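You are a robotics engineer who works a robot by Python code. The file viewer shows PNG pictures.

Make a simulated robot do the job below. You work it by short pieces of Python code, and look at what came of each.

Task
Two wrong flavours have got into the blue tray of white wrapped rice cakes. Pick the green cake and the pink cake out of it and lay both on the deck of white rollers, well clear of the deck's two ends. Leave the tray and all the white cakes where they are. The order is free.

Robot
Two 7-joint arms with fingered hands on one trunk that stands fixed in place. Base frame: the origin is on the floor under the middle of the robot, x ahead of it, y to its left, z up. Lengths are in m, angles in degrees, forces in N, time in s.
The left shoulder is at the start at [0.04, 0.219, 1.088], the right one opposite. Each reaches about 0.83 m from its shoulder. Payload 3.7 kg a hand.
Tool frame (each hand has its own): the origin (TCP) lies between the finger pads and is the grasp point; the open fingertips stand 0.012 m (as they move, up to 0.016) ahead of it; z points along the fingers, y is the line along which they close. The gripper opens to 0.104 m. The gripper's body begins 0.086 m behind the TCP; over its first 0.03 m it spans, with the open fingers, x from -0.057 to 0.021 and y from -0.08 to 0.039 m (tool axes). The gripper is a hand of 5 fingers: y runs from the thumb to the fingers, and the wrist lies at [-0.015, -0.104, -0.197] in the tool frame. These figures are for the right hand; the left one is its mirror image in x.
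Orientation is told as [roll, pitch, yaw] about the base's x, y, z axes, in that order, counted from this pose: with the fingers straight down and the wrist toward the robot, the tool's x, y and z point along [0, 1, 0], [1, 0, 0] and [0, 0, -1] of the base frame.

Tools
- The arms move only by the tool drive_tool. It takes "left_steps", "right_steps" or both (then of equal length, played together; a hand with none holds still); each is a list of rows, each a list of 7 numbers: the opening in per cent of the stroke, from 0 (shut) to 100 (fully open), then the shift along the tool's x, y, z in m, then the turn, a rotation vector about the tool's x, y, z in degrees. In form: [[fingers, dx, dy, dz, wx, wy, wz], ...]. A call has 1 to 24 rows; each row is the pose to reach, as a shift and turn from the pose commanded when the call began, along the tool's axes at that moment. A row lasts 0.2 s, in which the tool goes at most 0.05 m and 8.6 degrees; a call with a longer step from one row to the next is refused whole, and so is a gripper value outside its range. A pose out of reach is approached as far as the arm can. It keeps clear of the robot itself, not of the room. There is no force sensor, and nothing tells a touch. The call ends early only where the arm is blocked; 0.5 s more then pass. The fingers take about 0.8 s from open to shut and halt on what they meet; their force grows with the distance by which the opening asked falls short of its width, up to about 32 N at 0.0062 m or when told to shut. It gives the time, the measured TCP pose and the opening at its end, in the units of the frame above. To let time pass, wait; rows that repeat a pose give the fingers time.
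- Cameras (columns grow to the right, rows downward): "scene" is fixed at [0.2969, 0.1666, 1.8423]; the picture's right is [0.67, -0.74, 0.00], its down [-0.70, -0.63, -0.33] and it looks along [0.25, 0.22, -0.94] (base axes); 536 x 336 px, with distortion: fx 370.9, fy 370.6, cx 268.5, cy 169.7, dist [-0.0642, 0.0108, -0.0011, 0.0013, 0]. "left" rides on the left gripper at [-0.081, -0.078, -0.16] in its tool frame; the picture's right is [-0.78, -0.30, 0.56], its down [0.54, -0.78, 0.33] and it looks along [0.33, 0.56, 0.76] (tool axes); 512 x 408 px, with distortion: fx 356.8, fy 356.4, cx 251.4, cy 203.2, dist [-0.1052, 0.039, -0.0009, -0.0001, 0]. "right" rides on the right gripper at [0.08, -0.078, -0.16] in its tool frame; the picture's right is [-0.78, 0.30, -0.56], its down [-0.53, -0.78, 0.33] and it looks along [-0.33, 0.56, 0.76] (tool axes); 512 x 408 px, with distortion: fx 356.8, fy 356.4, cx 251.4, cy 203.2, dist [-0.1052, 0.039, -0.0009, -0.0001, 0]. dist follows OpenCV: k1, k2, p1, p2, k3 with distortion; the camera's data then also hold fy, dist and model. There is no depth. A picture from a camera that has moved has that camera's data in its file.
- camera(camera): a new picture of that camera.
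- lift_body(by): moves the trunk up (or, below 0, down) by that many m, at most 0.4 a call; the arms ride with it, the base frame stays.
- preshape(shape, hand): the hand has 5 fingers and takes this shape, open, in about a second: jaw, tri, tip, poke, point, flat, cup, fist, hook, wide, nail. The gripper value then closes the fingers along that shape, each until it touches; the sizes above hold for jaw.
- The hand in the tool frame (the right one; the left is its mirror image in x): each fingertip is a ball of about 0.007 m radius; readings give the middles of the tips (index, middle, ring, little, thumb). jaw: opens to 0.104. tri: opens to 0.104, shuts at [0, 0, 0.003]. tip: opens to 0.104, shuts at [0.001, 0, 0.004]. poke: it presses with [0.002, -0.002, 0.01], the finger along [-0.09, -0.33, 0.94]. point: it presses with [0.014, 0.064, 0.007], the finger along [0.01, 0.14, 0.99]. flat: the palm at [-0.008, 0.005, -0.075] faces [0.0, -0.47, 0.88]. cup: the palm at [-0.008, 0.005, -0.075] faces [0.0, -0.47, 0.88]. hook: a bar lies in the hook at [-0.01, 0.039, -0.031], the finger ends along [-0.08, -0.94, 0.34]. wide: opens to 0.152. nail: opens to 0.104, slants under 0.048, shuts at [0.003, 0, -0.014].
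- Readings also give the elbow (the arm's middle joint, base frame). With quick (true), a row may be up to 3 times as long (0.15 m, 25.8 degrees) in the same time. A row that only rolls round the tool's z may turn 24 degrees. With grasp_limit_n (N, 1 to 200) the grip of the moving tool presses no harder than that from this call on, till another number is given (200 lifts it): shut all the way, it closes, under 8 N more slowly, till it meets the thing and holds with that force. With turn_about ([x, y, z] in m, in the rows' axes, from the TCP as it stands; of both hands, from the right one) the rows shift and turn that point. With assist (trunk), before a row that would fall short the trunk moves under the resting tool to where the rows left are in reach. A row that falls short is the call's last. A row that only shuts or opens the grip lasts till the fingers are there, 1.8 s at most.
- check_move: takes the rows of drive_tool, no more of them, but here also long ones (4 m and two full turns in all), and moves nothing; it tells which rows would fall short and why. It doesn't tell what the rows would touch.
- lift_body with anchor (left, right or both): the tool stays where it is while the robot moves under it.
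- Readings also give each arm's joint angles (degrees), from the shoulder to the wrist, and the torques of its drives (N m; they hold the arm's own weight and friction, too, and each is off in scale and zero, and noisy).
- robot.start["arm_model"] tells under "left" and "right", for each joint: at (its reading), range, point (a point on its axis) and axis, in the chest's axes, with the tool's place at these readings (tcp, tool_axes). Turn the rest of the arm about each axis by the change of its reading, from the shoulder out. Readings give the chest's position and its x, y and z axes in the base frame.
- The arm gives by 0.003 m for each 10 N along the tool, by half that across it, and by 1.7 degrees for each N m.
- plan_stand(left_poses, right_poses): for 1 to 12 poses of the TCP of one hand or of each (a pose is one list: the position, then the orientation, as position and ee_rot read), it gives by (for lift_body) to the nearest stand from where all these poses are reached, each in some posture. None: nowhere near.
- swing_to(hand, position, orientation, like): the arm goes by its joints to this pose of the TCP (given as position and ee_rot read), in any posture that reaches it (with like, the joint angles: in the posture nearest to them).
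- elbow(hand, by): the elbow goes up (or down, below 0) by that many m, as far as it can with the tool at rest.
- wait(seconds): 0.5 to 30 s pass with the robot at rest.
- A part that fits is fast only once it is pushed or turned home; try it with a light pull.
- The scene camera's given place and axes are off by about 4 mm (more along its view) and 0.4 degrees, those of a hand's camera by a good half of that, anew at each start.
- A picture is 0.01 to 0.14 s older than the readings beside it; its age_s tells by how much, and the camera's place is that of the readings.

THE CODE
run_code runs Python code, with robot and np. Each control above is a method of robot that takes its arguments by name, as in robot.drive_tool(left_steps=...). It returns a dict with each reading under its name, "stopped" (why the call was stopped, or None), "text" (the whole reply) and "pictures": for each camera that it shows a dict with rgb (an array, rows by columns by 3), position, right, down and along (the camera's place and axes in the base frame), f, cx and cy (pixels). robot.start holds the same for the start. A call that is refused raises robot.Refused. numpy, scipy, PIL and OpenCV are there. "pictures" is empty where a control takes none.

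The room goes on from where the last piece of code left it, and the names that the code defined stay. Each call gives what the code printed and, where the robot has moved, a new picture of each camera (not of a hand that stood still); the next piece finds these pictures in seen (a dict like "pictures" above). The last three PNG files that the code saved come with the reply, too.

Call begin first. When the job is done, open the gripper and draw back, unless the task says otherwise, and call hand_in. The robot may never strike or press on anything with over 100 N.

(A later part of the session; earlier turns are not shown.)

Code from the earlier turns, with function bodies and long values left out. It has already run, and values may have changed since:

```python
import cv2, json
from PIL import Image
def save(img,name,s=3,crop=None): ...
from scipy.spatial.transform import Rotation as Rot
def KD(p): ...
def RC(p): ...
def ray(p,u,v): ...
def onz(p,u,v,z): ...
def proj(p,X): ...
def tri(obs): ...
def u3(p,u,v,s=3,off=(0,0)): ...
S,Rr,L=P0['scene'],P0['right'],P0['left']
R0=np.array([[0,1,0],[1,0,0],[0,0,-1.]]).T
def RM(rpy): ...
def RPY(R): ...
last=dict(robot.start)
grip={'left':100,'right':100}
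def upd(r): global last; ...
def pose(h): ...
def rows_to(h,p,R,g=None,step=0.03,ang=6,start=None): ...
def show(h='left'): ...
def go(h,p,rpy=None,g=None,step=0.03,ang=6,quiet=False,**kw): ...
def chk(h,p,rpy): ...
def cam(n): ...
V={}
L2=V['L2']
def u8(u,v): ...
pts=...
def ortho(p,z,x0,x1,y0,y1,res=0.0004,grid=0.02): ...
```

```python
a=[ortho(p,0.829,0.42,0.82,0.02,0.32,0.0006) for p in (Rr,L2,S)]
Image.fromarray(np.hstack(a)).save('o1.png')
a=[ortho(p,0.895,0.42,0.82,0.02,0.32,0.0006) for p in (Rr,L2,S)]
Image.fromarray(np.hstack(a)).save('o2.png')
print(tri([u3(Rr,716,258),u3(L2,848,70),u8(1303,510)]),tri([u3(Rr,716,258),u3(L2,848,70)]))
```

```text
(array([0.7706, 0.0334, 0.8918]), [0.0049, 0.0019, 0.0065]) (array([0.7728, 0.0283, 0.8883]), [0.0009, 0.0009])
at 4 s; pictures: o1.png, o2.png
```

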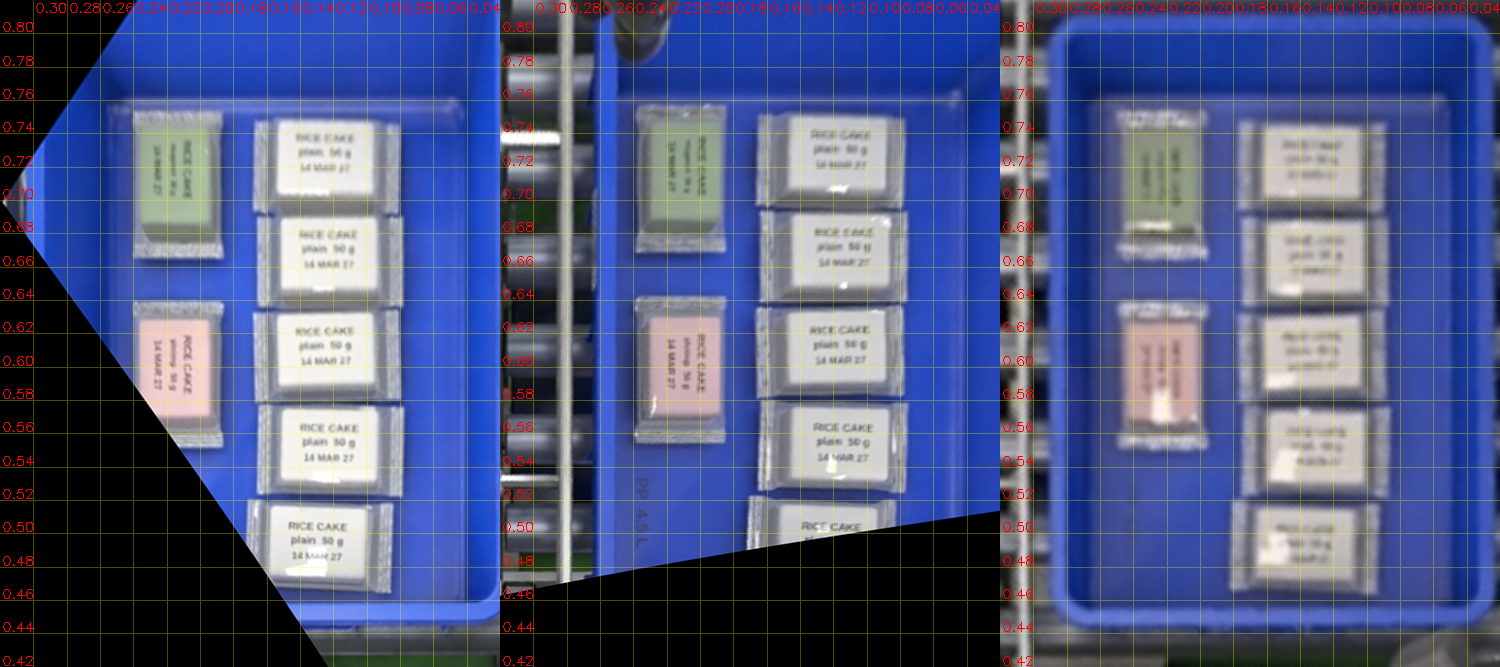

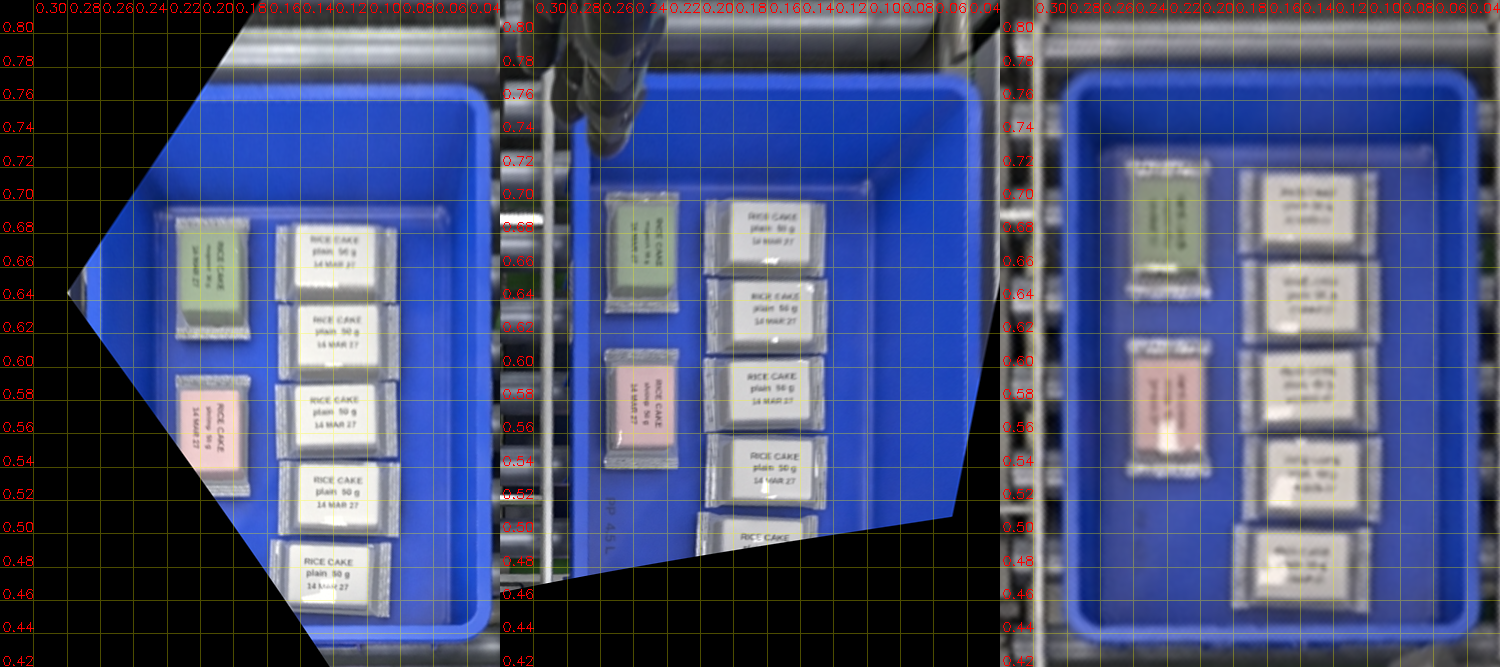

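```python
def Rg(yaw,tilt,lean=0):
    # yaw first, then tilt about base y (wrist toward robot), lean about base x (wrist toward -y)
    return Rot.from_euler('x',lean,degrees=True).as_matrix()@Rot.from_euler('y',-tilt,degrees=True).as_matrix()@RM([0,0,yaw])
for name,p in [('pink',[0.595,0.213,0.832]),('green',[0.707,0.213,0.832])]:
    for yaw in (-90,-80):
        for tilt in (0,10,15,20,25,30):
            R=Rg(yaw,tilt)
            w=np.array(p)+R@[0.015,-0.104,-0.197]; c=np.array(p)+R@[-0.081,-0.078,-0.16]
            r=robot.plan_stand(left_poses=[list(p)+list(map(float,RPY(R)))])
            print(name,yaw,tilt,'wrist',w,'d %.3f'%np.linalg.norm(w-[0.043,0.219,1.088]),'cam',c,r['text'][:120])
```

```text
pink -90 0 wrist [0.61  0.317 1.029] d 0.578 cam [0.514 0.291 0.992] by: 0.0
pink -90 10 wrist [0.5756 0.317  1.0286] d 0.545 cam [0.4874 0.291  0.9755] by: 0.0
pink -90 15 wrist [0.5585 0.317  1.0262] d 0.528 cam [0.4753 0.291  0.9656] by: 0.0
pink -90 20 wrist [0.5417 0.317  1.0222] d 0.512 cam [0.4642 0.291  0.9546] by: 0.0
pink -90 25 wrist [0.5253 0.317  1.0169] d 0.497 cam [0.454  0.291  0.9428] by: 0.0
pink -90 30 wrist [0.5095 0.317  1.0101] d 0.483 cam [0.4449 0.291  0.9301] by: 0.0
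pink -80 0 wrist [0.5917 0.318  1.029 ] d 0.561 cam [0.5017 0.2757 0.992 ] by: 0.0
pink -80 10 wrist [0.5576 0.318  1.0254] d 0.528 cam [0.4753 0.2757 0.9734] by: 0.0
pink -80 15 wrist [0.5408 0.318  1.0214] d 0.512 cam [0.4635 0.2757 0.9624] by: 0.0
pink -80 20 wrist [0.5245 0.318  1.016 ] d 0.497 cam [0.4526 0.2757 0.9504] by: 0.0
pink -80 25 wrist [0.5088 0.318  1.0092] d 0.483 cam [0.4428 0.2757 0.9376] by: 0.0
pink -80 30 wrist [0.4937 0.318  1.001 ] d 0.470 cam [0.4342 0.2757 0.9239] by: 0.0
green -90 0 wrist [0.722 0.317 1.029] d 0.689 cam [0.626 0.291 0.992] by: None
green -90 10 wrist [0.6876 0.317  1.0286] d 0.655 cam [0.5994 0.291  0.9755] by: None
green -90 15 wrist [0.6705 0.317  1.0262] d 0.638 cam [0.5873 0.291  0.9656] by: None
green -90 20 wrist [0.6537 0.317  1.0222] d 0.622 cam [0.5762 0.291  0.9546] by: None
green -90 25 wrist [0.6373 0.317  1.0169] d 0.607 cam [0.566  0.291  0.9428] by: None
green -90 30 wrist [0.6215 0.317  1.0101] d 0.592 cam [0.5569 0.291  0.9301] by: None
green -80 0 wrist [0.7037 0.318  1.029 ] d 0.671 cam [0.6137 0.2757 0.992 ] by: None
green -80 10 wrist [0.6696 0.318  1.0254] d 0.637 cam [0.5873 0.2757 0.9734] by: None
green -80 15 wrist [0.6528 0.318  1.0214] d 0.621 cam [0.5755 0.2757 0.9624] by: None
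green -80 20 wrist [0.6365 0.318  1.016 ] d 0.606 cam [0.5646 0.2757 0.9504] by: None
green -80 25 wrist [0.6208 0.318  1.0092] d 0.591 cam [0.5548 0.2757 0.9376] by: None
green -80 30 wrist [0.6057 0.318  1.001 ] d 0.578 cam [0.5462 0.2757 0.9239] by: -0.1
at 4 s; pictures: scene
```

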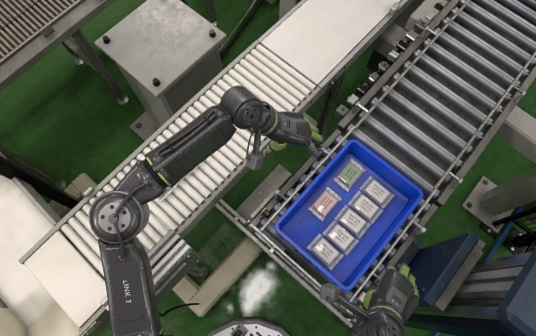

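```python
chk('right',[0.43,0.04,1.0],[0,0,25])
chk('left',[0.59,0.213,0.95],RPY(Rg(-90,5)))
```

```text
every row is in reach
right fingertips at the last pose, as now bent (base frame): [[0.481, 0.068, 0.997], [0.489, 0.053, 0.996], [0.496, 0.037, 1.0], [0.5, 0.023, 1.019], [0.377, 0.013, 0.997]]
left hand would fall short: row 6 (row 6: joint 1, 2 at its end (1 is at the shoulder); short by 0.009 m and 3.0 degrees; another posture of the arm reaches the last pose; with assist the robot looks for a place from which the rows are in reach)
left fingertips at the last pose, as now bent (base frame): [[0.586, 0.153, 0.947], [0.603, 0.152, 0.947], [0.619, 0.151, 0.953], [0.632, 0.154, 0.973], [0.591, 0.27, 0.948]]
at 4 s; pictures: scene
```

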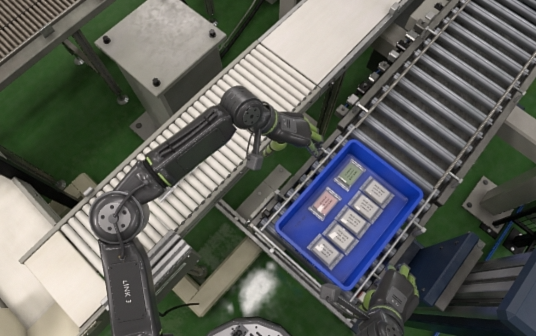

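```python
from scipy.optimize import least_squares
AM=robot.start['arm_model']
def fk(h,q,chest=None):
    m=AM[h]; R=np.eye(3); t=np.zeros(3); pts=[]
    for i in range(7):
        a=np.array(m['axis'][i]);a=a/np.linalg.norm(a);p=np.array(m['point'][i])
        pts.append(R@p+t)
        Ri=Rot.from_rotvec(a*np.radians(q[i]-m['at'][i])).as_matrix()
        t=t+R@(p-Ri@p); R=R@Ri
    c=np.array(last['chest position'] if chest is None else chest); A=np.array(last['chest axes']).T
    return c+A@(R@np.array(m['tcp'])+t), A@R@np.array(m['tool_axes']).T, [c+A@p for p in pts]
print(fk('left',last['left_joint angles'])[0],last['left_position'])
def ik(h,p,R,q0,chest=None,ez=None):
    lo,hi=np.array(AM[h]['range']).T
    def f(q):
        P,RR,pts=fk(h,q,chest)
        e=[(P-p)*100,Rot.from_matrix(RR@R.T).as_rotvec()*30,(q-q0)*0.0005]
        if ez is not None: e.append([(pts[3][2]-ez)*10])
        return np.concatenate(e)
    s=least_squares(f,np.clip(q0,lo+1e-3,hi-1e-3),bounds=(lo,hi),max_nfev=60)
    P,RR,pts=fk(h,s.x,chest)
    return s.x,np.linalg.norm(P-p),min((s.x-lo).min(),(hi-s.x).min()),pts[3]
q=np.array(last['left_joint angles'])
for nm,p,R in [('hover',[0.59,0.213,0.95],Rg(-90,5)),('grasp',[0.59,0.213,0.832],Rg(-90,5)),('green0',[0.71,0.205,0.835],Rg(0,0)),('place',[0.56,0.56,0.83],Rg(-45,0)),('place0',[0.6,0.58,0.83],Rg(0,0))]:
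    for ez in (0.98,1.03,1.08,1.13,1.18):
        for q0 in (q,np.array([60,30,0,60,130,-65,-40.])):
            s,e,mg,el=ik('left',np.array(p),R,q0,ez=ez)
            print(nm,ez,np.round(s),'err %.4f margin %.0f'%(e,mg),el)
```

```text
[0.5821 0.342  1.0336] [0.5813, 0.344, 1.0317]
hover 0.98 [-66. 147.  50.  58. 158. -68. -87.] err 0.0034 margin 0 [0.2987 0.3794 1.1896]
hover 0.98 [  69.   15.   -7.   56.   56. -115.  -73.] err 0.0002 margin 0 [0.3363 0.2982 0.9972]
hover 1.03 [-66. 147.  50.  58. 158. -68. -87.] err 0.0034 margin 0 [0.2987 0.3794 1.1896]
hover 1.03 [  75.   28.  -38.   56.   86. -100.  -68.] err 0.0000 margin 15 [0.3222 0.3585 1.03  ]
hover 1.08 [-66. 147.  50.  58. 158. -68. -87.] err 0.0034 margin 0 [0.2987 0.3794 1.1896]
hover 1.08 [ 86.  36. -68.  56. 110. -87. -70.] err 0.0000 margin 28 [0.3114 0.389  1.0799]
hover 1.13 [-66. 147.  50.  58. 158. -68. -87.] err 0.0034 margin 0 [0.2987 0.3794 1.1896]
hover 1.13 [ 99.  37. -97.  56. 131. -77. -76.] err 0.0000 margin 33 [0.3052 0.3944 1.1298]
hover 1.18 [-66. 147.  50.  58. 158. -68. -87.] err 0.0034 margin 0 [0.2987 0.3794 1.1896]
hover 1.18 [ 112.   33. -125.   56.  154.  -70.  -85.] err 0.0000 margin 10 [0.3026 0.379  1.1797]
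grasp 0.98 [-66. 147.  36.  73. 164. -48. -94.] err 0.0326 margin 0 [0.2976 0.3835 1.1856]
grasp 0.98 [ 64.  30. -43.  56.  87. -88. -76.] err 0.0000 margin 27 [0.3026 0.3657 0.98  ]
grasp 1.03 [-66. 147.  36.  73. 164. -48. -94.] err 0.0325 margin 0 [0.2977 0.3834 1.1856]
grasp 1.03 [ 76.  36. -72.  56. 110. -76. -77.] err 0.0000 margin 39 [0.3036 0.3908 1.0299]
grasp 1.08 [-66. 147.  36.  73. 164. -48. -94.] err 0.0325 margin 0 [0.2978 0.3833 1.1856]
grasp 1.08 [  89.   37. -101.   56.  132.  -66.  -84.] err 0.0000 margin 32 [0.3087 0.3932 1.0798]
grasp 1.13 [-66. 147.  36.  73. 164. -48. -94.] err 0.0325 margin 0 [0.2978 0.3832 1.1857]
grasp 1.13 [ 101.   32. -130.   56.  159.  -60.  -95.] err 0.0000 margin 5 [0.3177 0.374  1.1297]
grasp 1.18 [-66. 147.  36.  73. 164. -48. -94.] err 0.0325 margin 0 [0.2979 0.3831 1.1857]
grasp 1.18 [ 103.   31. -135.   56.  164.  -59.  -97.] err 0.0004 margin 0 [0.3193 0.3687 1.138 ]
green0 0.98 [-66. 147.  41.  80.  81. -28.  59.] err 0.0736 margin 0 [0.2985 0.3813 1.1871]
green0 0.98 [ 66.  18. -43.  52.  35. -68.  21.] err 0.0000 margin 41 [0.329 0.303 0.98 ]
green0 1.03 [-66. 147.  41.  80.  81. -28.  59.] err 0.0736 margin 0 [0.2985 0.3813 1.1871]
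green0 1.03 [ 77.  24. -73.  52.  56. -59.  31.] err 0.0000 margin 47 [0.3341 0.3314 1.0299]
green0 1.08 [-66. 147.  41.  80.  81. -28.  59.] err 0.0736 margin 0 [0.2985 0.3813 1.1871]
green0 1.08 [  89.   25. -101.   52.   75.  -48.   37.] err 0.0000 margin 46 [0.3392 0.3336 1.0799]
green0 1.13 [-66. 147.  41.  80.  81. -28.  59.] err 0.0736 margin 0 [0.2985 0.3813 1.1871]
green0 1.13 [ 100.   20. -130.   52.   99.  -36.   38.] err 0.0000 margin 17 [0.3443 0.3115 1.1298]
green0 1.18 [-66. 147.  41.  80.  81. -28.  59.] err 0.0736 margin 0 [0.2985 0.3813 1.1871]
green0 1.18 [ 105.   14. -147.   52.  117.  -29.   34.] err 0.0003 margin 0 [0.3466 0.2874 1.1537]
place 0.98 [-66. 120.  29.  51. 164. -55. -84.] err 0.0407 margin 0 [0.2044 0.4881 1.1427]
place 0.98 [ 75.  42.   9.  12.  38. -88. -88.] err 0.0091 margin 10 [0.2725 0.4349 1.0468]
place 1.03 [-66. 120.  29.  51. 164. -55. -84.] err 0.0407 margin 0 [0.2045 0.488  1.1428]
place 1.03 [ 76.  44. -11.   9.  57. -85. -88.] err 0.0089 margin 7 [0.2724 0.4363 1.0543]
place 1.08 [-66. 121.  29.  51. 164. -55. -84.] err 0.0407 margin 0 [0.2046 0.4879 1.1428]
place 1.08 [ 79.  45. -35.   7.  80. -84. -89.] err 0.0088 margin 5 [0.275  0.4345 1.0599]
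place 1.13 [-66. 121.  29.  51. 164. -55. -84.] err 0.0406 margin 0 [0.2047 0.4878 1.1429]
place 1.13 [ 80.  43.  -0.   4.  44. -84. -91.] err 0.0091 margin 2 [0.2752 0.4352 1.068 ]
place 1.18 [-66. 121.  29.  51. 164. -55. -84.] err 0.0406 margin 0 [0.2048 0.4877 1.1429]
place 1.18 [ 81.  43.   6.   2.  38. -84. -91.] err 0.0093 margin 0 [0.2747 0.4362 1.0729]
place0 0.98 [-66. 128.  18.  52. 164. -29. -40.] err 0.0201 margin 0 [0.2338 0.4653 1.1541]
place0 0.98 [ 60.  38.  12.  37.  30. -73. -38.] err 0.0000 margin 35 [0.2663 0.4177 0.9814]
place0 1.03 [-66. 128.  18.  52. 164. -29. -40.] err 0.0201 margin 0 [0.2339 0.4652 1.1541]
place0 1.03 [ 69.  55. -54.  37.  84. -57. -26.] err 0.0000 margin 35 [0.2307 0.4687 1.0299]
place0 1.08 [-66. 128.  18.  52. 164. -29. -40.] err 0.0201 margin 0 [0.2341 0.4651 1.1542]
place0 1.08 [  89.   56. -107.   37.  122.  -45.  -30.] err 0.0000 margin 35 [0.2337 0.4734 1.0797]
place0 1.13 [-66. 128.  18.  52. 164. -29. -40.] err 0.0200 margin 0 [0.2342 0.4649 1.1542]
place0 1.13 [ 101.   51. -147.   37.  160.  -39.  -42.] err 0.0002 margin 0 [0.2505 0.4588 1.1148]
place0 1.18 [-66. 128.  18.  52. 164. -29. -40.] err 0.0200 margin 0 [0.2343 0.4648 1.1543]
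place0 1.18 [ 102.   51. -147.   37.  160.  -38.  -41.] err 0.0008 margin 0 [0.2496 0.4595 1.1157]
at 4 s; pictures: none, as the robot has not moved
```

```python
q=np.array(last['left_joint angles'])
pT=np.array([0.55,0.36,1.04]);RT=Rg(-45,0)
s,e,mg,el=ik('left',pT,RT,np.array([80,40,-50,60,100,-90,-40.]),ez=1.08);print(s,e,mg,el)
for t in np.linspace(0,1,9):
    P,R,pts=fk('left',q+(s-q)*t); print(round(t,2),P,RPY(R).round(),'elbow',pts[3],'wrist',pts[5])
Image.fromarray(ortho(S,0.815,-0.1,1.05,0.3,1.0,0.0012,0.05)).save('o1.png')
```

```text
[ 83.1821  54.2177 -46.7339  71.3134  91.9069 -91.9189 -28.5576] 1.7031869412433126e-07 23.08109471335851 [0.2402 0.4684 1.08  ]
0.0 [0.5821 0.342  1.0336] [  0.   0. -45.] elbow [0.229  0.4527 1.1993] wrist [0.5194 0.4252 1.2317]
0.12 [0.5351 0.4631 1.0793] [  5.   1. -33.] elbow [0.1627 0.4863 1.2143] wrist [0.4476 0.5158 1.2784]
0.25 [0.4735 0.5516 1.0861] [  5.  -1. -23.] elbow [0.1041 0.5122 1.1978] wrist [0.3738 0.5912 1.2825]
0.38 [0.4252 0.5984 1.0564] [  0.  -2. -16.] elbow [0.0668 0.5292 1.1575] wrist [0.3213 0.643  1.2494]
0.5 [0.4095 0.6019 1.0096] [ -6.  -3. -15.] elbow [0.0591 0.5365 1.1072] wrist [0.3069 0.6648 1.1982]
0.62 [0.4288 0.5676 0.9713] [-11.  -4. -18.] elbow [0.0821 0.5338 1.0625] wrist [0.3336 0.6537 1.1546]
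0.75 [0.4705 0.5069 0.9609] [-12.  -4. -26.] elbow [0.1289 0.5211 1.038 ] wrist [0.3886 0.6099 1.1418]
0.88 [0.516  0.4332 0.9852] [ -9.  -4. -36.] elbow [0.1868 0.4989 1.043 ] wrist [0.4481 0.5377 1.171 ]
1.0 [0.55 0.36 1.04] [ -0.   0. -45.] elbow [0.2402 0.4684 1.08  ] wrist [0.4868 0.4445 1.2373]
at 4 s; pictures: o1.png
```

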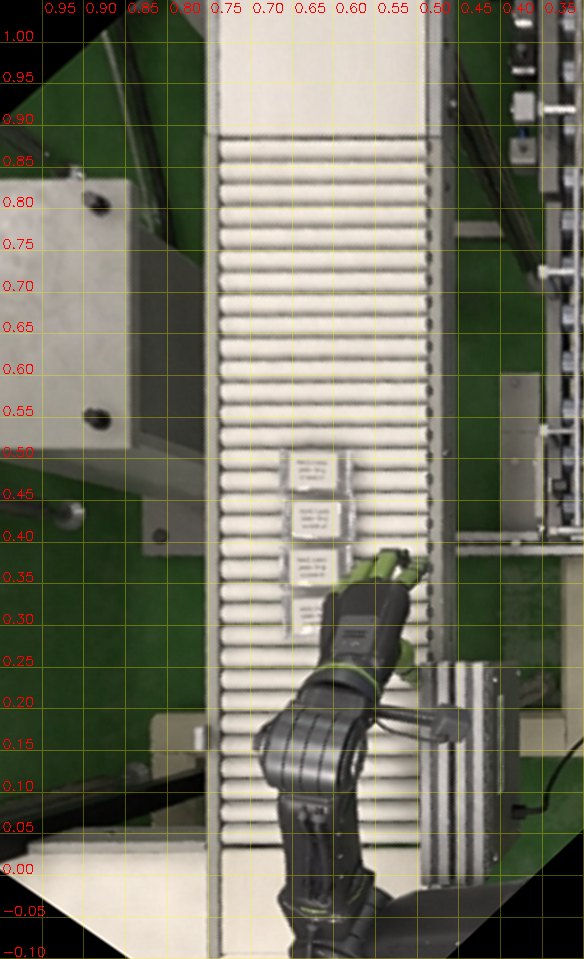

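```python
qm=q+(s-q)*0.45
P,R,_=fk('left',qm)
P=P+[0,0,0.02]
upd(robot.swing_to(hand='left',position=list(map(float,P)),orientation=list(map(float,RPY(R))),like=list(map(float,qm)))); show()
```

```text
left [0.4114, 0.6053, 1.0491] [-3.2, -2.9, -14.6] w 0.1038 stopped None 
  q [0.7, 100.4, 15.1, 65.2, 118.9, -77.8, -35.1] tau [5.69, 13.78, 4.39, -0.11, 0.48, 0.44, -0.02] elbow [0.0609, 0.533, 1.1506] chest [0.0027, 0.0027, 1.0847]
at 7 s; pictures: scene, left
```

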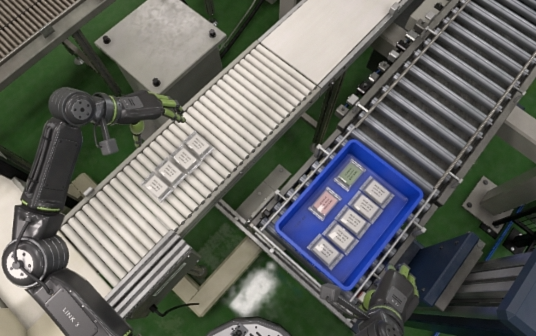

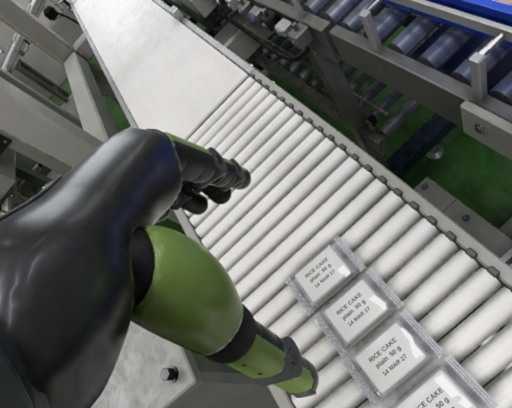

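```python
V['L3']=seen['left']; V['S3']=seen['scene']
upd(robot.swing_to(hand='left',position=list(map(float,pT)),orientation=list(map(float,RPY(RT))),like=list(map(float,s)))); show()
V['L4']=cam('left')
a=[ortho(p,0.82,0.25,0.95,0.45,0.78,0.0008,0.05) for p in (V['L1'],V['L3'],V['S3'])]
Image.fromarray(np.hstack(a)).save('o1.png')
save(V['L1']['rgb'],'l1.png',3);save(V['L3']['rgb'],'l3.png',3)
```

```text
left [0.5491, 0.3597, 1.0407] [-0.1, 0.1, -44.8] w 0.1038 stopped None 
  q [82.1, 53.1, -43.7, 71.3, 89.9, -93.6, -28.0] tau [12.46, 0.76, 4.0, 2.2, 0.49, 0.67, -0.1] elbow [0.2411, 0.4628, 1.0758] chest [0.0019, 0.0022, 1.0887]
at 11 s; pictures: scene, left, o1.png, l1.png, l3.png
```

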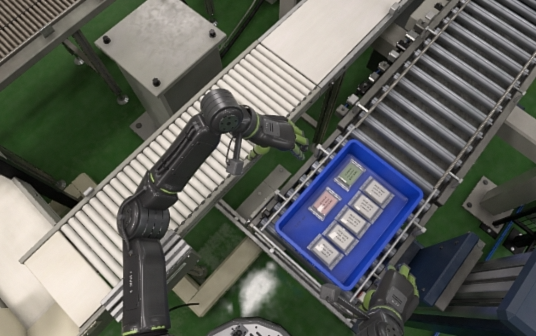

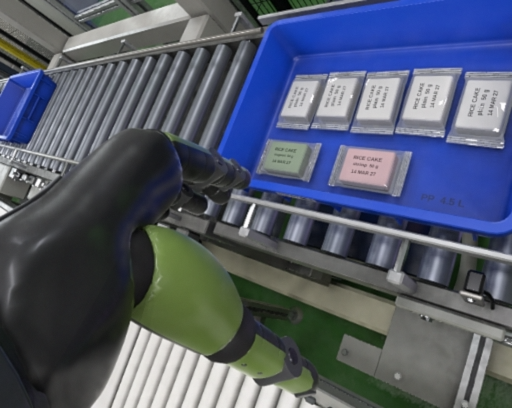

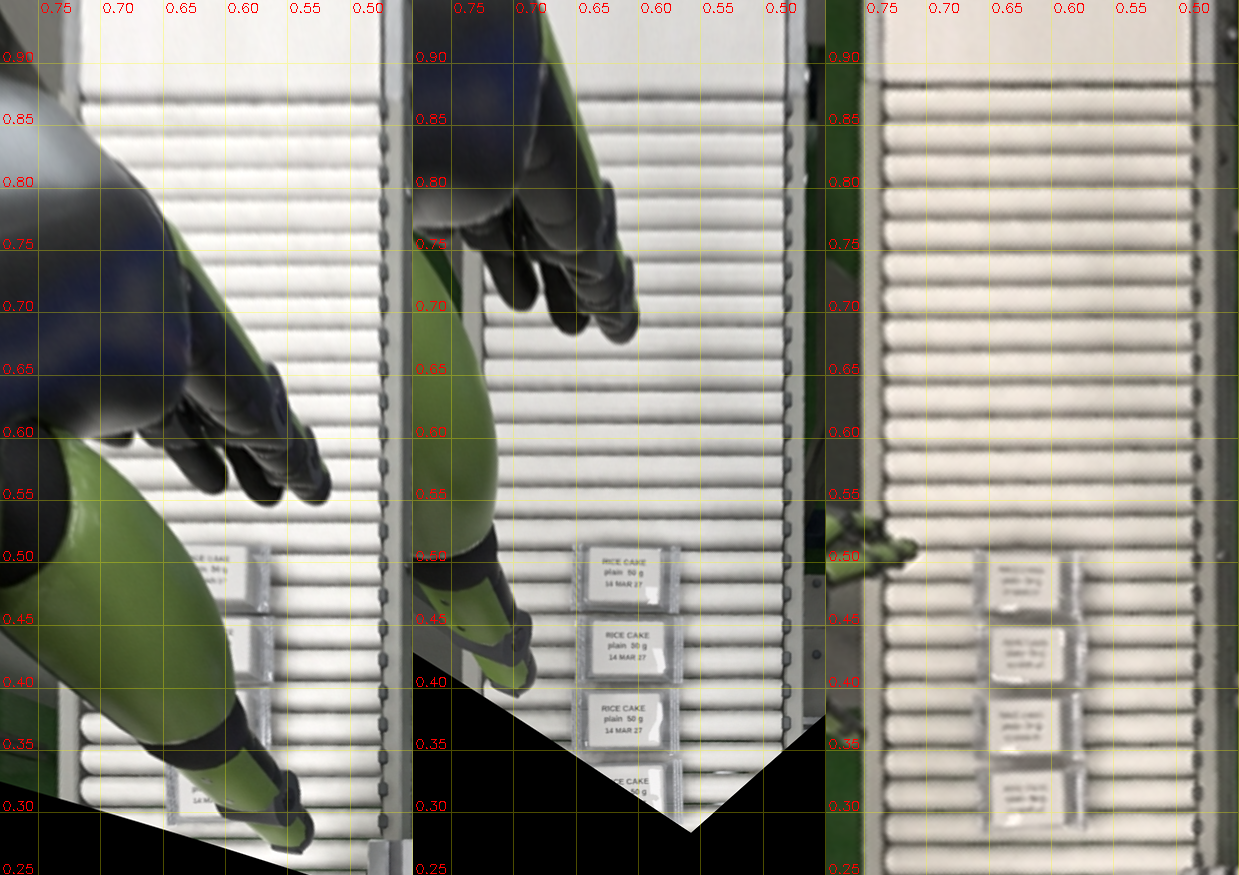

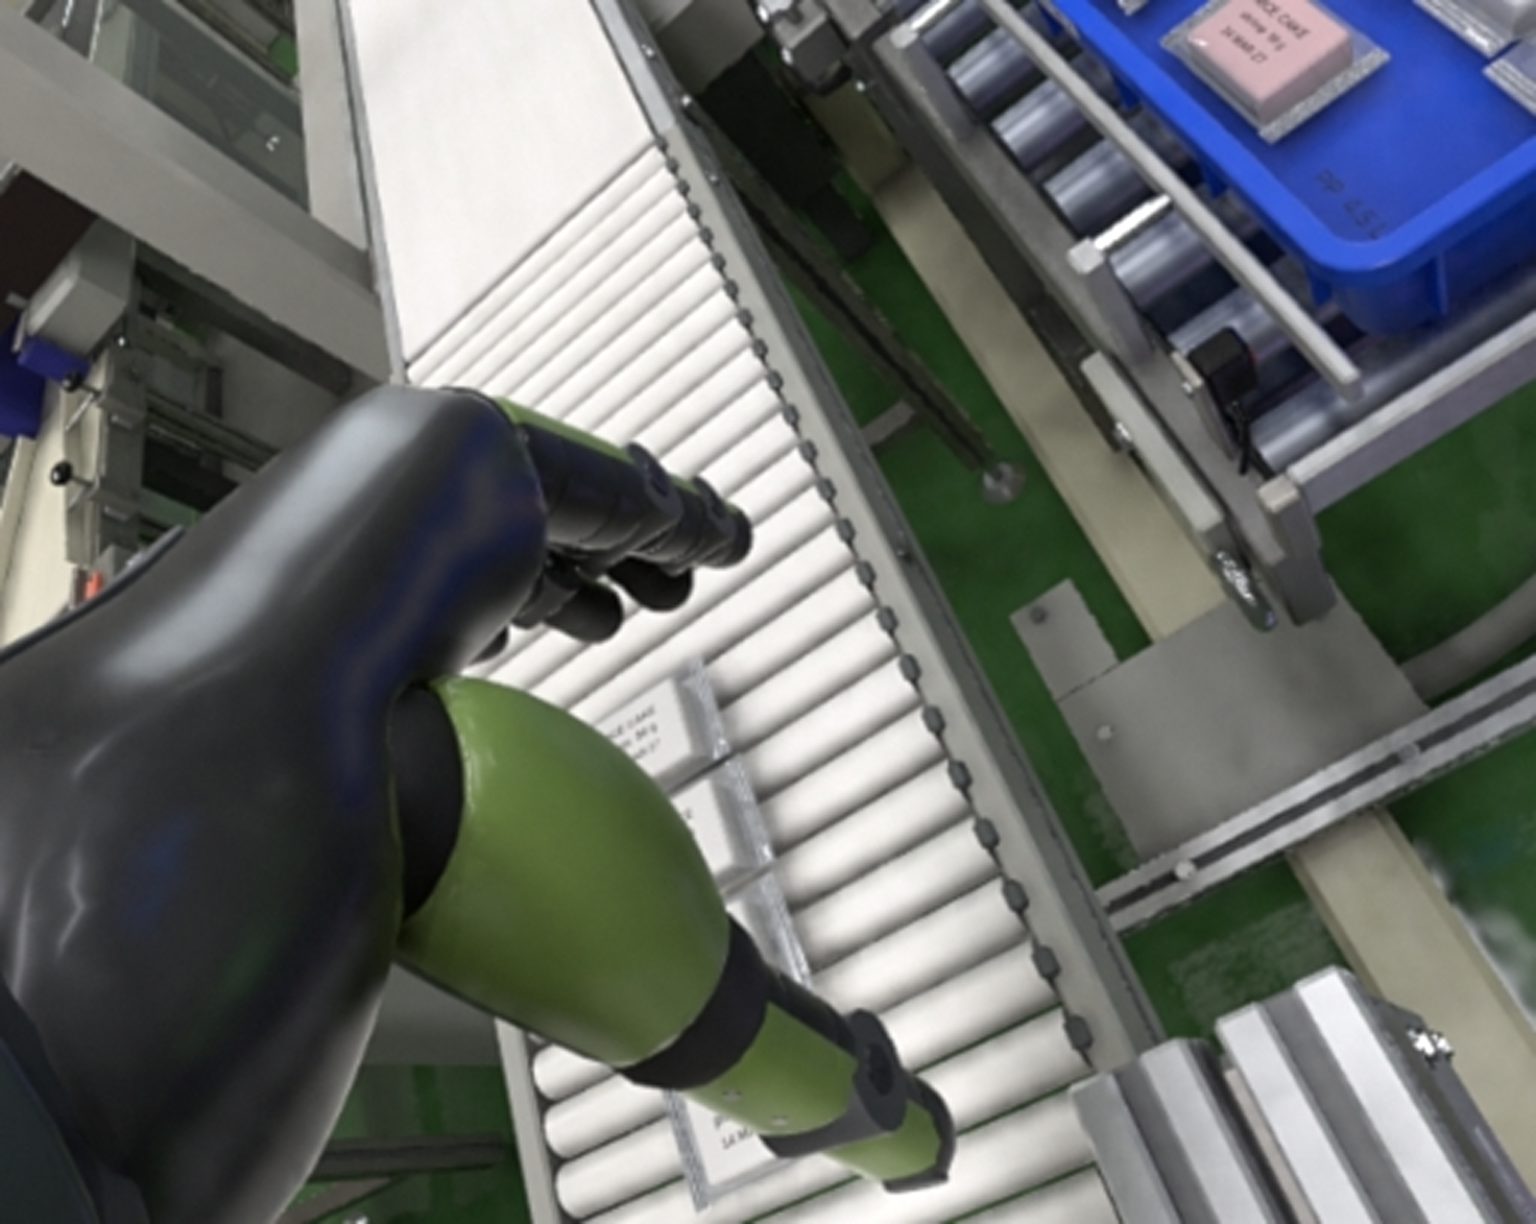

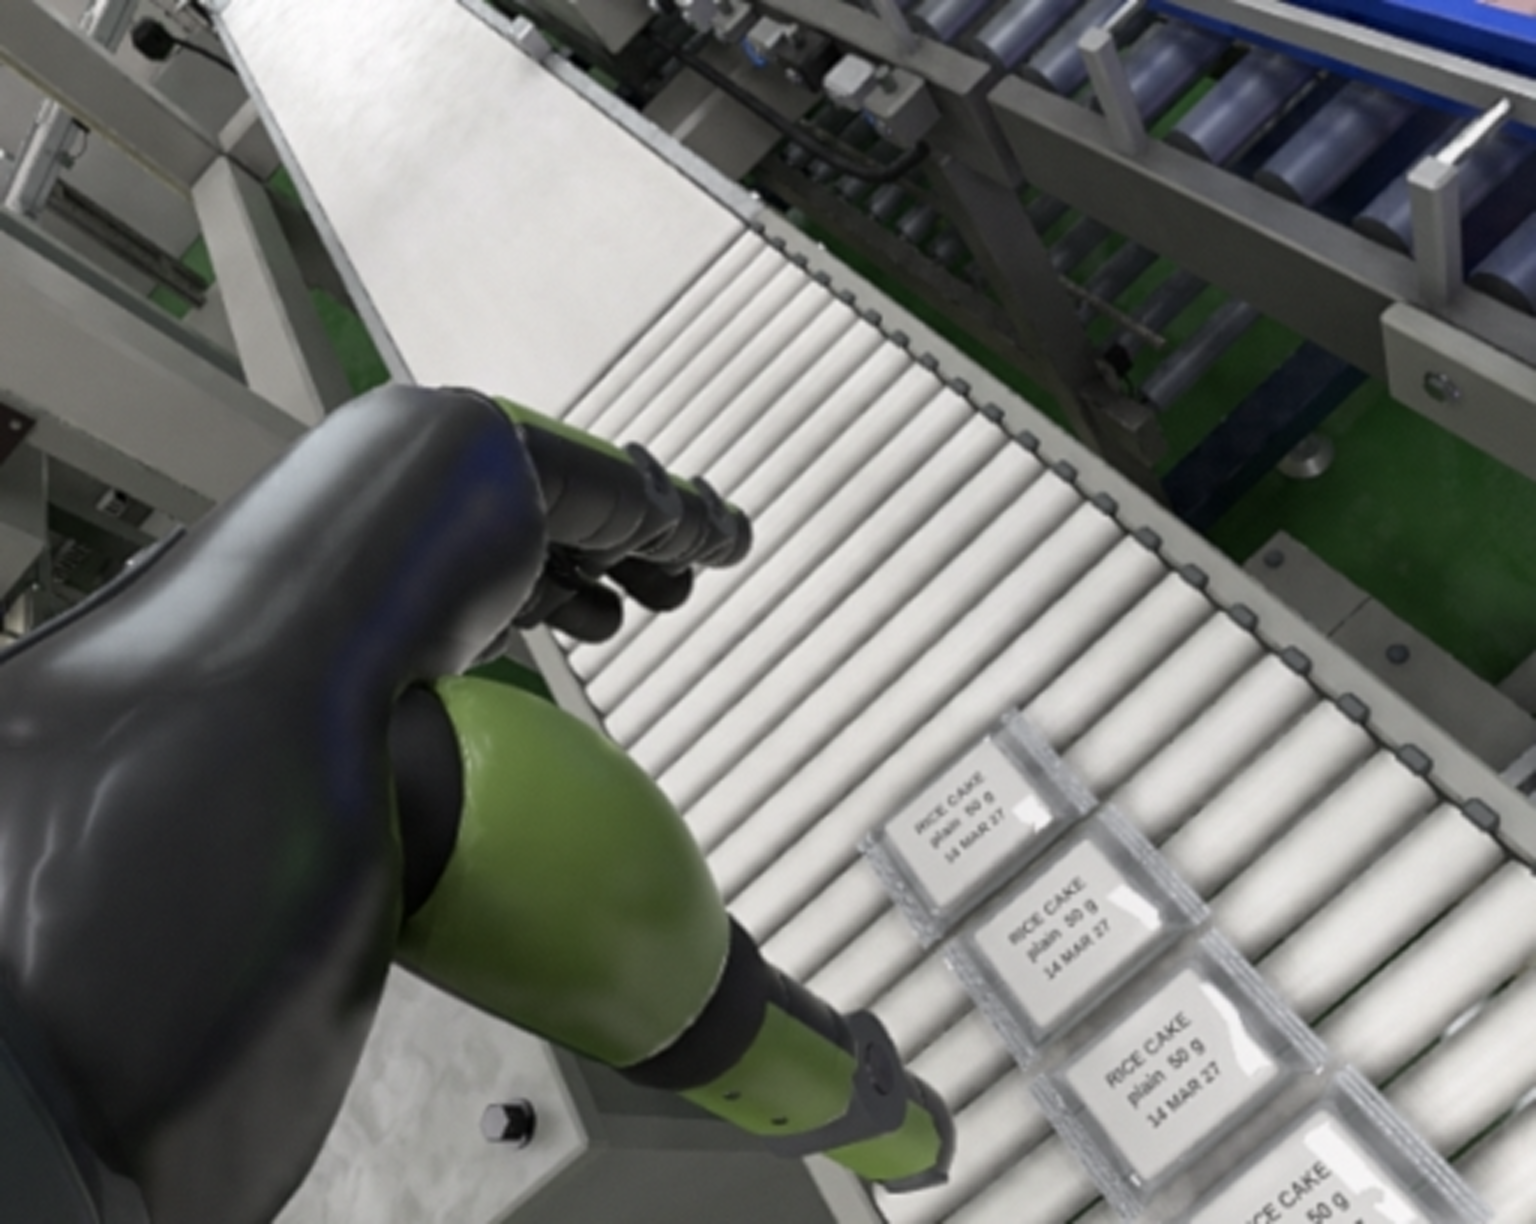

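```python
L1,L3=V['L1'],V['L3']
print('fin',tri([u3(L1,700,657),u3(L3,1013,706)]))
print('fin2',tri([u3(L1,737,757),u3(L3,1105,805)]))
print('end',tri([u3(L1,657,143),u3(L3,748,229)]))
print('text',tri([u3(L1,645,740),u3(L3,985,828)]))
go('right',[0.43,0.04,1.0],[0,0,25])
go('left',[0.59,0.213,0.95],Rg(-90,5),g=58)
print(last['left_fingertips'])
V['L5']=cam('left');V['R5']=cam('right')
save(V['L5']['rgb'],'left.png',3);save(V['R5']['rgb'],'right.png',3)
```

```text
fin (array([0.5155, 0.5667, 0.8156]), [0.0001, 0.0001])
fin2 (array([0.4602, 0.5669, 0.8124]), [0.0, 0.0])
end (array([0.8951, 0.4808, 0.8023]), [0.0002, 0.0002])
text (array([0.4846, 0.6052, 0.8232]), [0.0035, 0.0035])
right [0.43, 0.0397, 0.9995] [0.0, 0.0, 25.3] w 0.1037 stopped None 
  q [103.0, 20.4, -82.6, 111.7, -108.5, 82.2, -111.7] tau [14.71, -0.12, 7.97, -0.81, -0.78, -0.1, 0.12] elbow [0.3357, -0.3102, 1.1613] chest [0.0022, 0.002, 1.0887]
left [0.59, 0.2133, 0.9509] [5.0, 0.0, -90.1] w 0.0595 stopped None 
  q [78.2, 30.8, -47.1, 56.1, 93.4, -96.1, -67.9] tau [16.25, -0.19, 3.09, 2.79, 0.65, 0.16, -0.1] elbow [0.3166, 0.3667, 1.0461] chest [0.0033, 0.002, 1.0892]
[[-0.0059, 0.0367, 0.0046], [0.0108, 0.0365, 0.0035], [0.0261, 0.0381, -0.0008], [0.0421, 0.0399, -0.0132], [0.0, -0.0377, 0.0028]]
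at 14 s; pictures: scene, right, left, left.png, right.png
```

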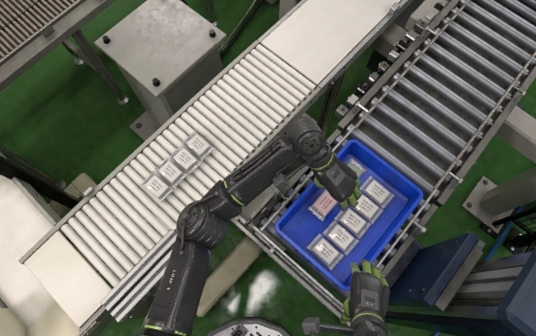

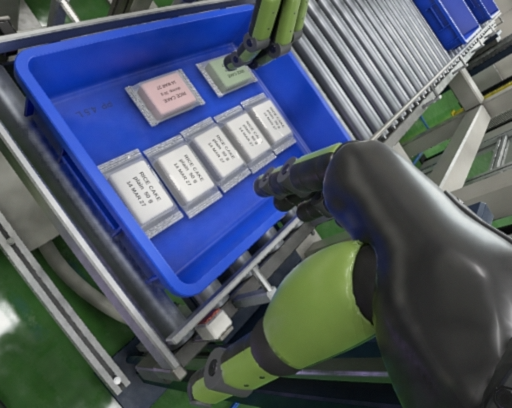

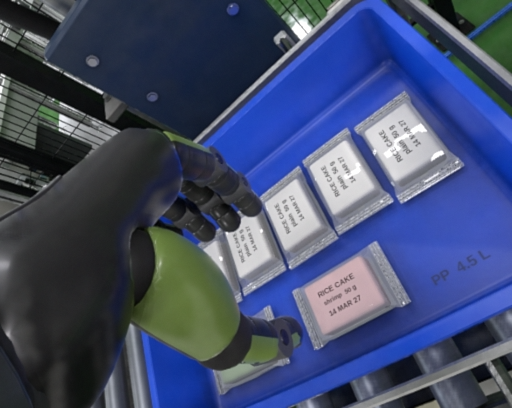

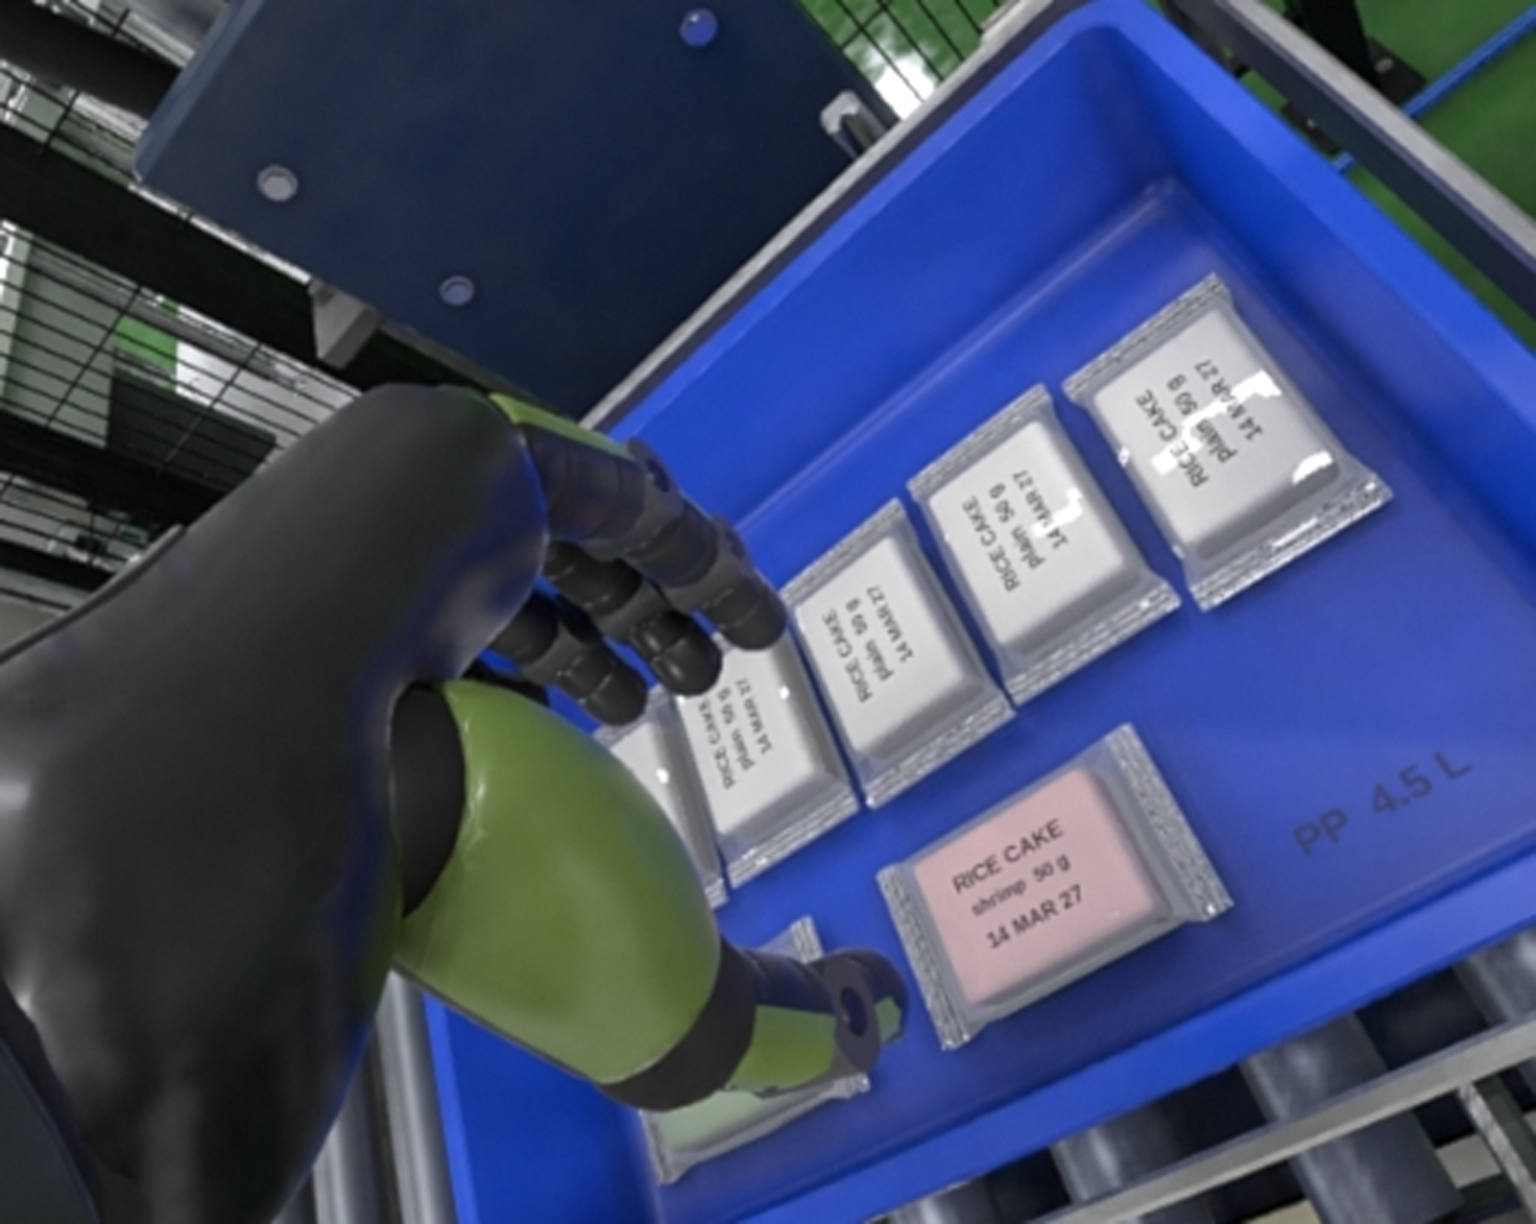

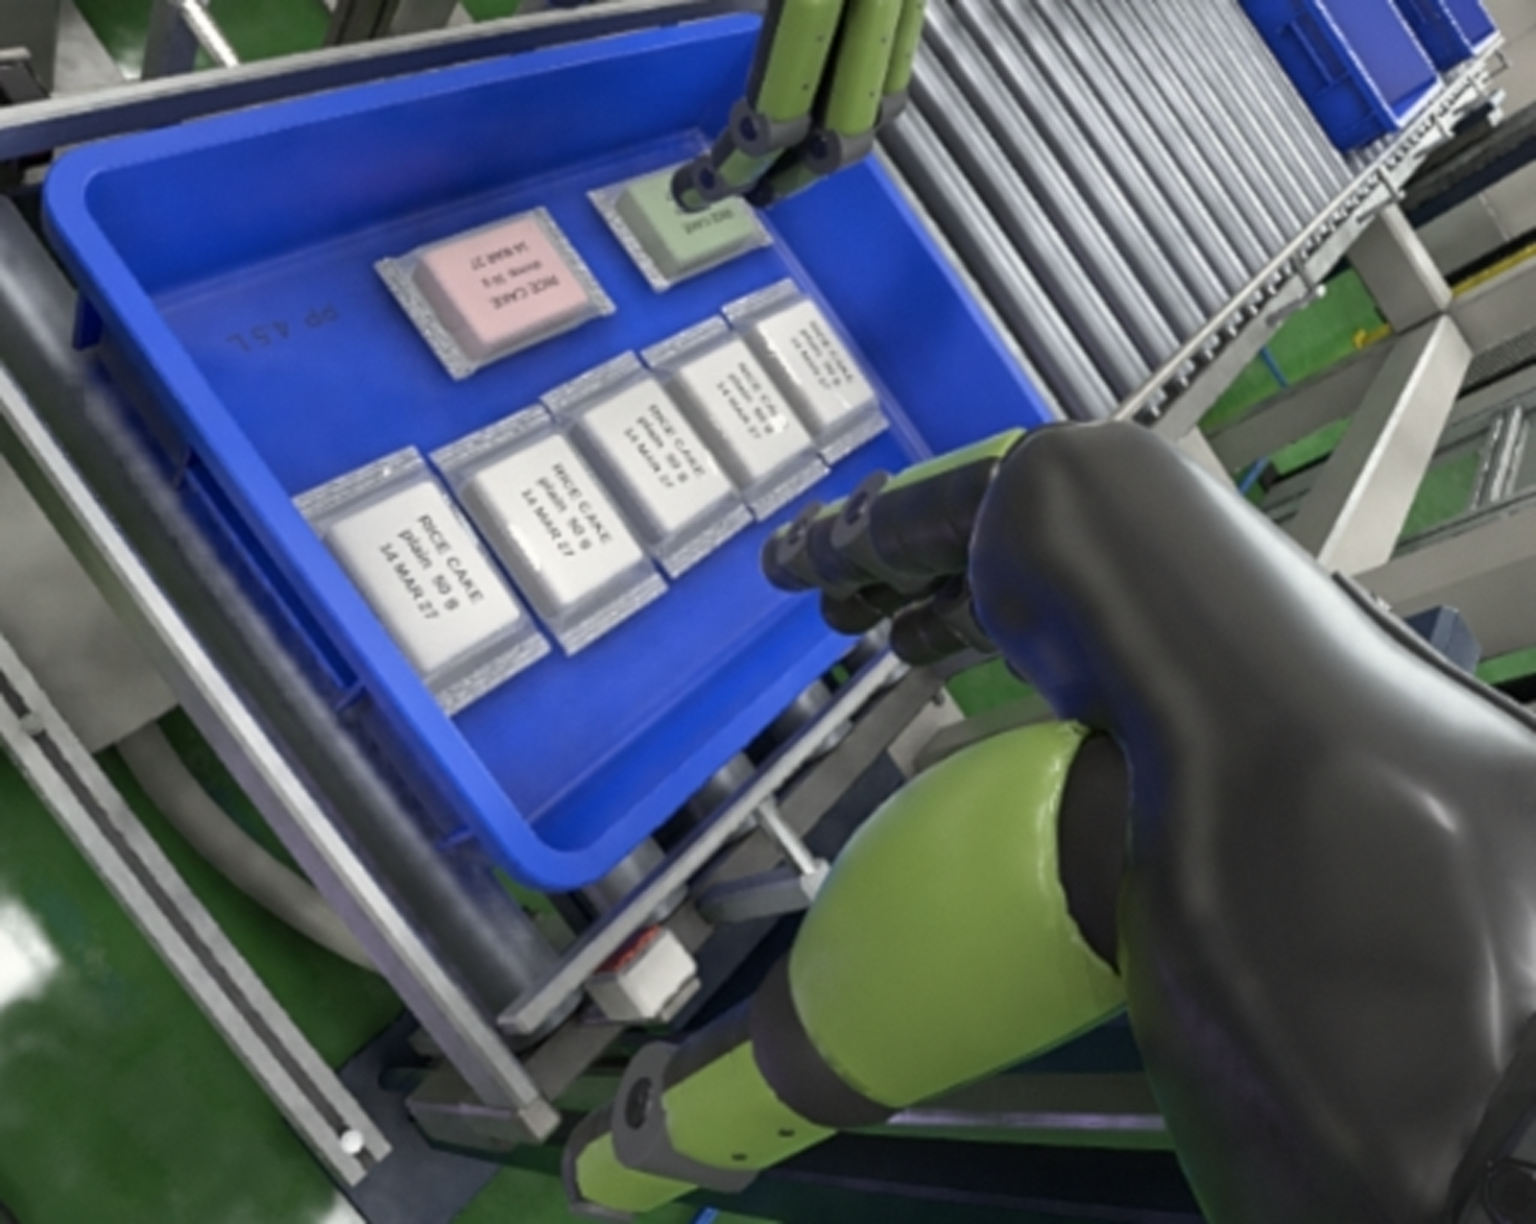

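```python
chk('right',[0.45,0.045,1.04],RPY(Rg(35,22)))
L5,R5=V['L5'],V['R5']
for n,a,b,c in [('p far right',(877,873),(616,311),(1072,466)),('p far left',(946,1051),(543,207),(1034,598)),('p near right',(1130,723),(458,380),(1311,492)),('p near left',(1232,905),(373,261),(1272,639)),('w4 near left',(1183,606),(430,455),(1416,446)),('w3 near left',(1017,714),(540,398),(1246,434)),('text',(1018,879),(508,268),(1158,535))]:
    print(n,tri([u3(L5,*a),u3(R5,*b),u3(L2,*c)]),tri([u3(L5,*a),u3(L2,*c)]))
a=[ortho(p,0.829,0.5,0.78,0.14,0.30,0.0003,0.01) for p in (L5,R5)]
Image.fromarray(np.hstack(a)).save('o1.png')
a=[ortho(p,0.885,0.42,0.78,0.16,0.32,0.0004,0.01) for p in (L5,R5,L2)]
Image.fromarray(np.hstack(a)).save('o2.png')
```

```text
every row is in reach
right fingertips at the last pose, as now bent (base frame): [[0.492, 0.081, 1.053], [0.502, 0.067, 1.056], [0.509, 0.053, 1.064], [0.509, 0.04, 1.084], [0.405, 0.009, 1.019]]
p far right (array([0.6404, 0.1856, 0.8275]), [0.0017, 0.0008, 0.0025]) (array([0.6508, 0.1772, 0.8075]), [0.002, 0.002])
p far left (array([0.6405, 0.2399, 0.8271]), [0.0012, 0.0003, 0.0016]) (array([0.6412, 0.2396, 0.826 ]), [0.0014, 0.0014])
p near right (array([0.553 , 0.186 , 0.8275]), [0.0021, 0.0003, 0.0018]) (array([0.5383, 0.2131, 0.8946]), [0.0008, 0.0008])
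p near left (array([0.5527, 0.2399, 0.8285]), [0.0014, 0.0005, 0.0019]) (array([0.5476, 0.2455, 0.8531]), [0.0012, 0.0012])
w4 near left (array([0.5248, 0.1656, 0.8269]), [0.002, 0.0005, 0.0015]) (array([0.5172, 0.1925, 0.8844]), [0.0006, 0.0006])
w3 near left (array([0.5796, 0.1663, 0.8276]), [0.0019, 0.0001, 0.0018]) (array([0.5548, 0.2042, 0.9092]), [0.0014, 0.0014])
text (array([0.5947, 0.2134, 0.8414]), [0.0011, 0.0017, 0.0025]) (array([0.6004, 0.2085, 0.8282]), [0.0017, 0.0017])
at 14 s; pictures: scene, o1.png, o2.png
```

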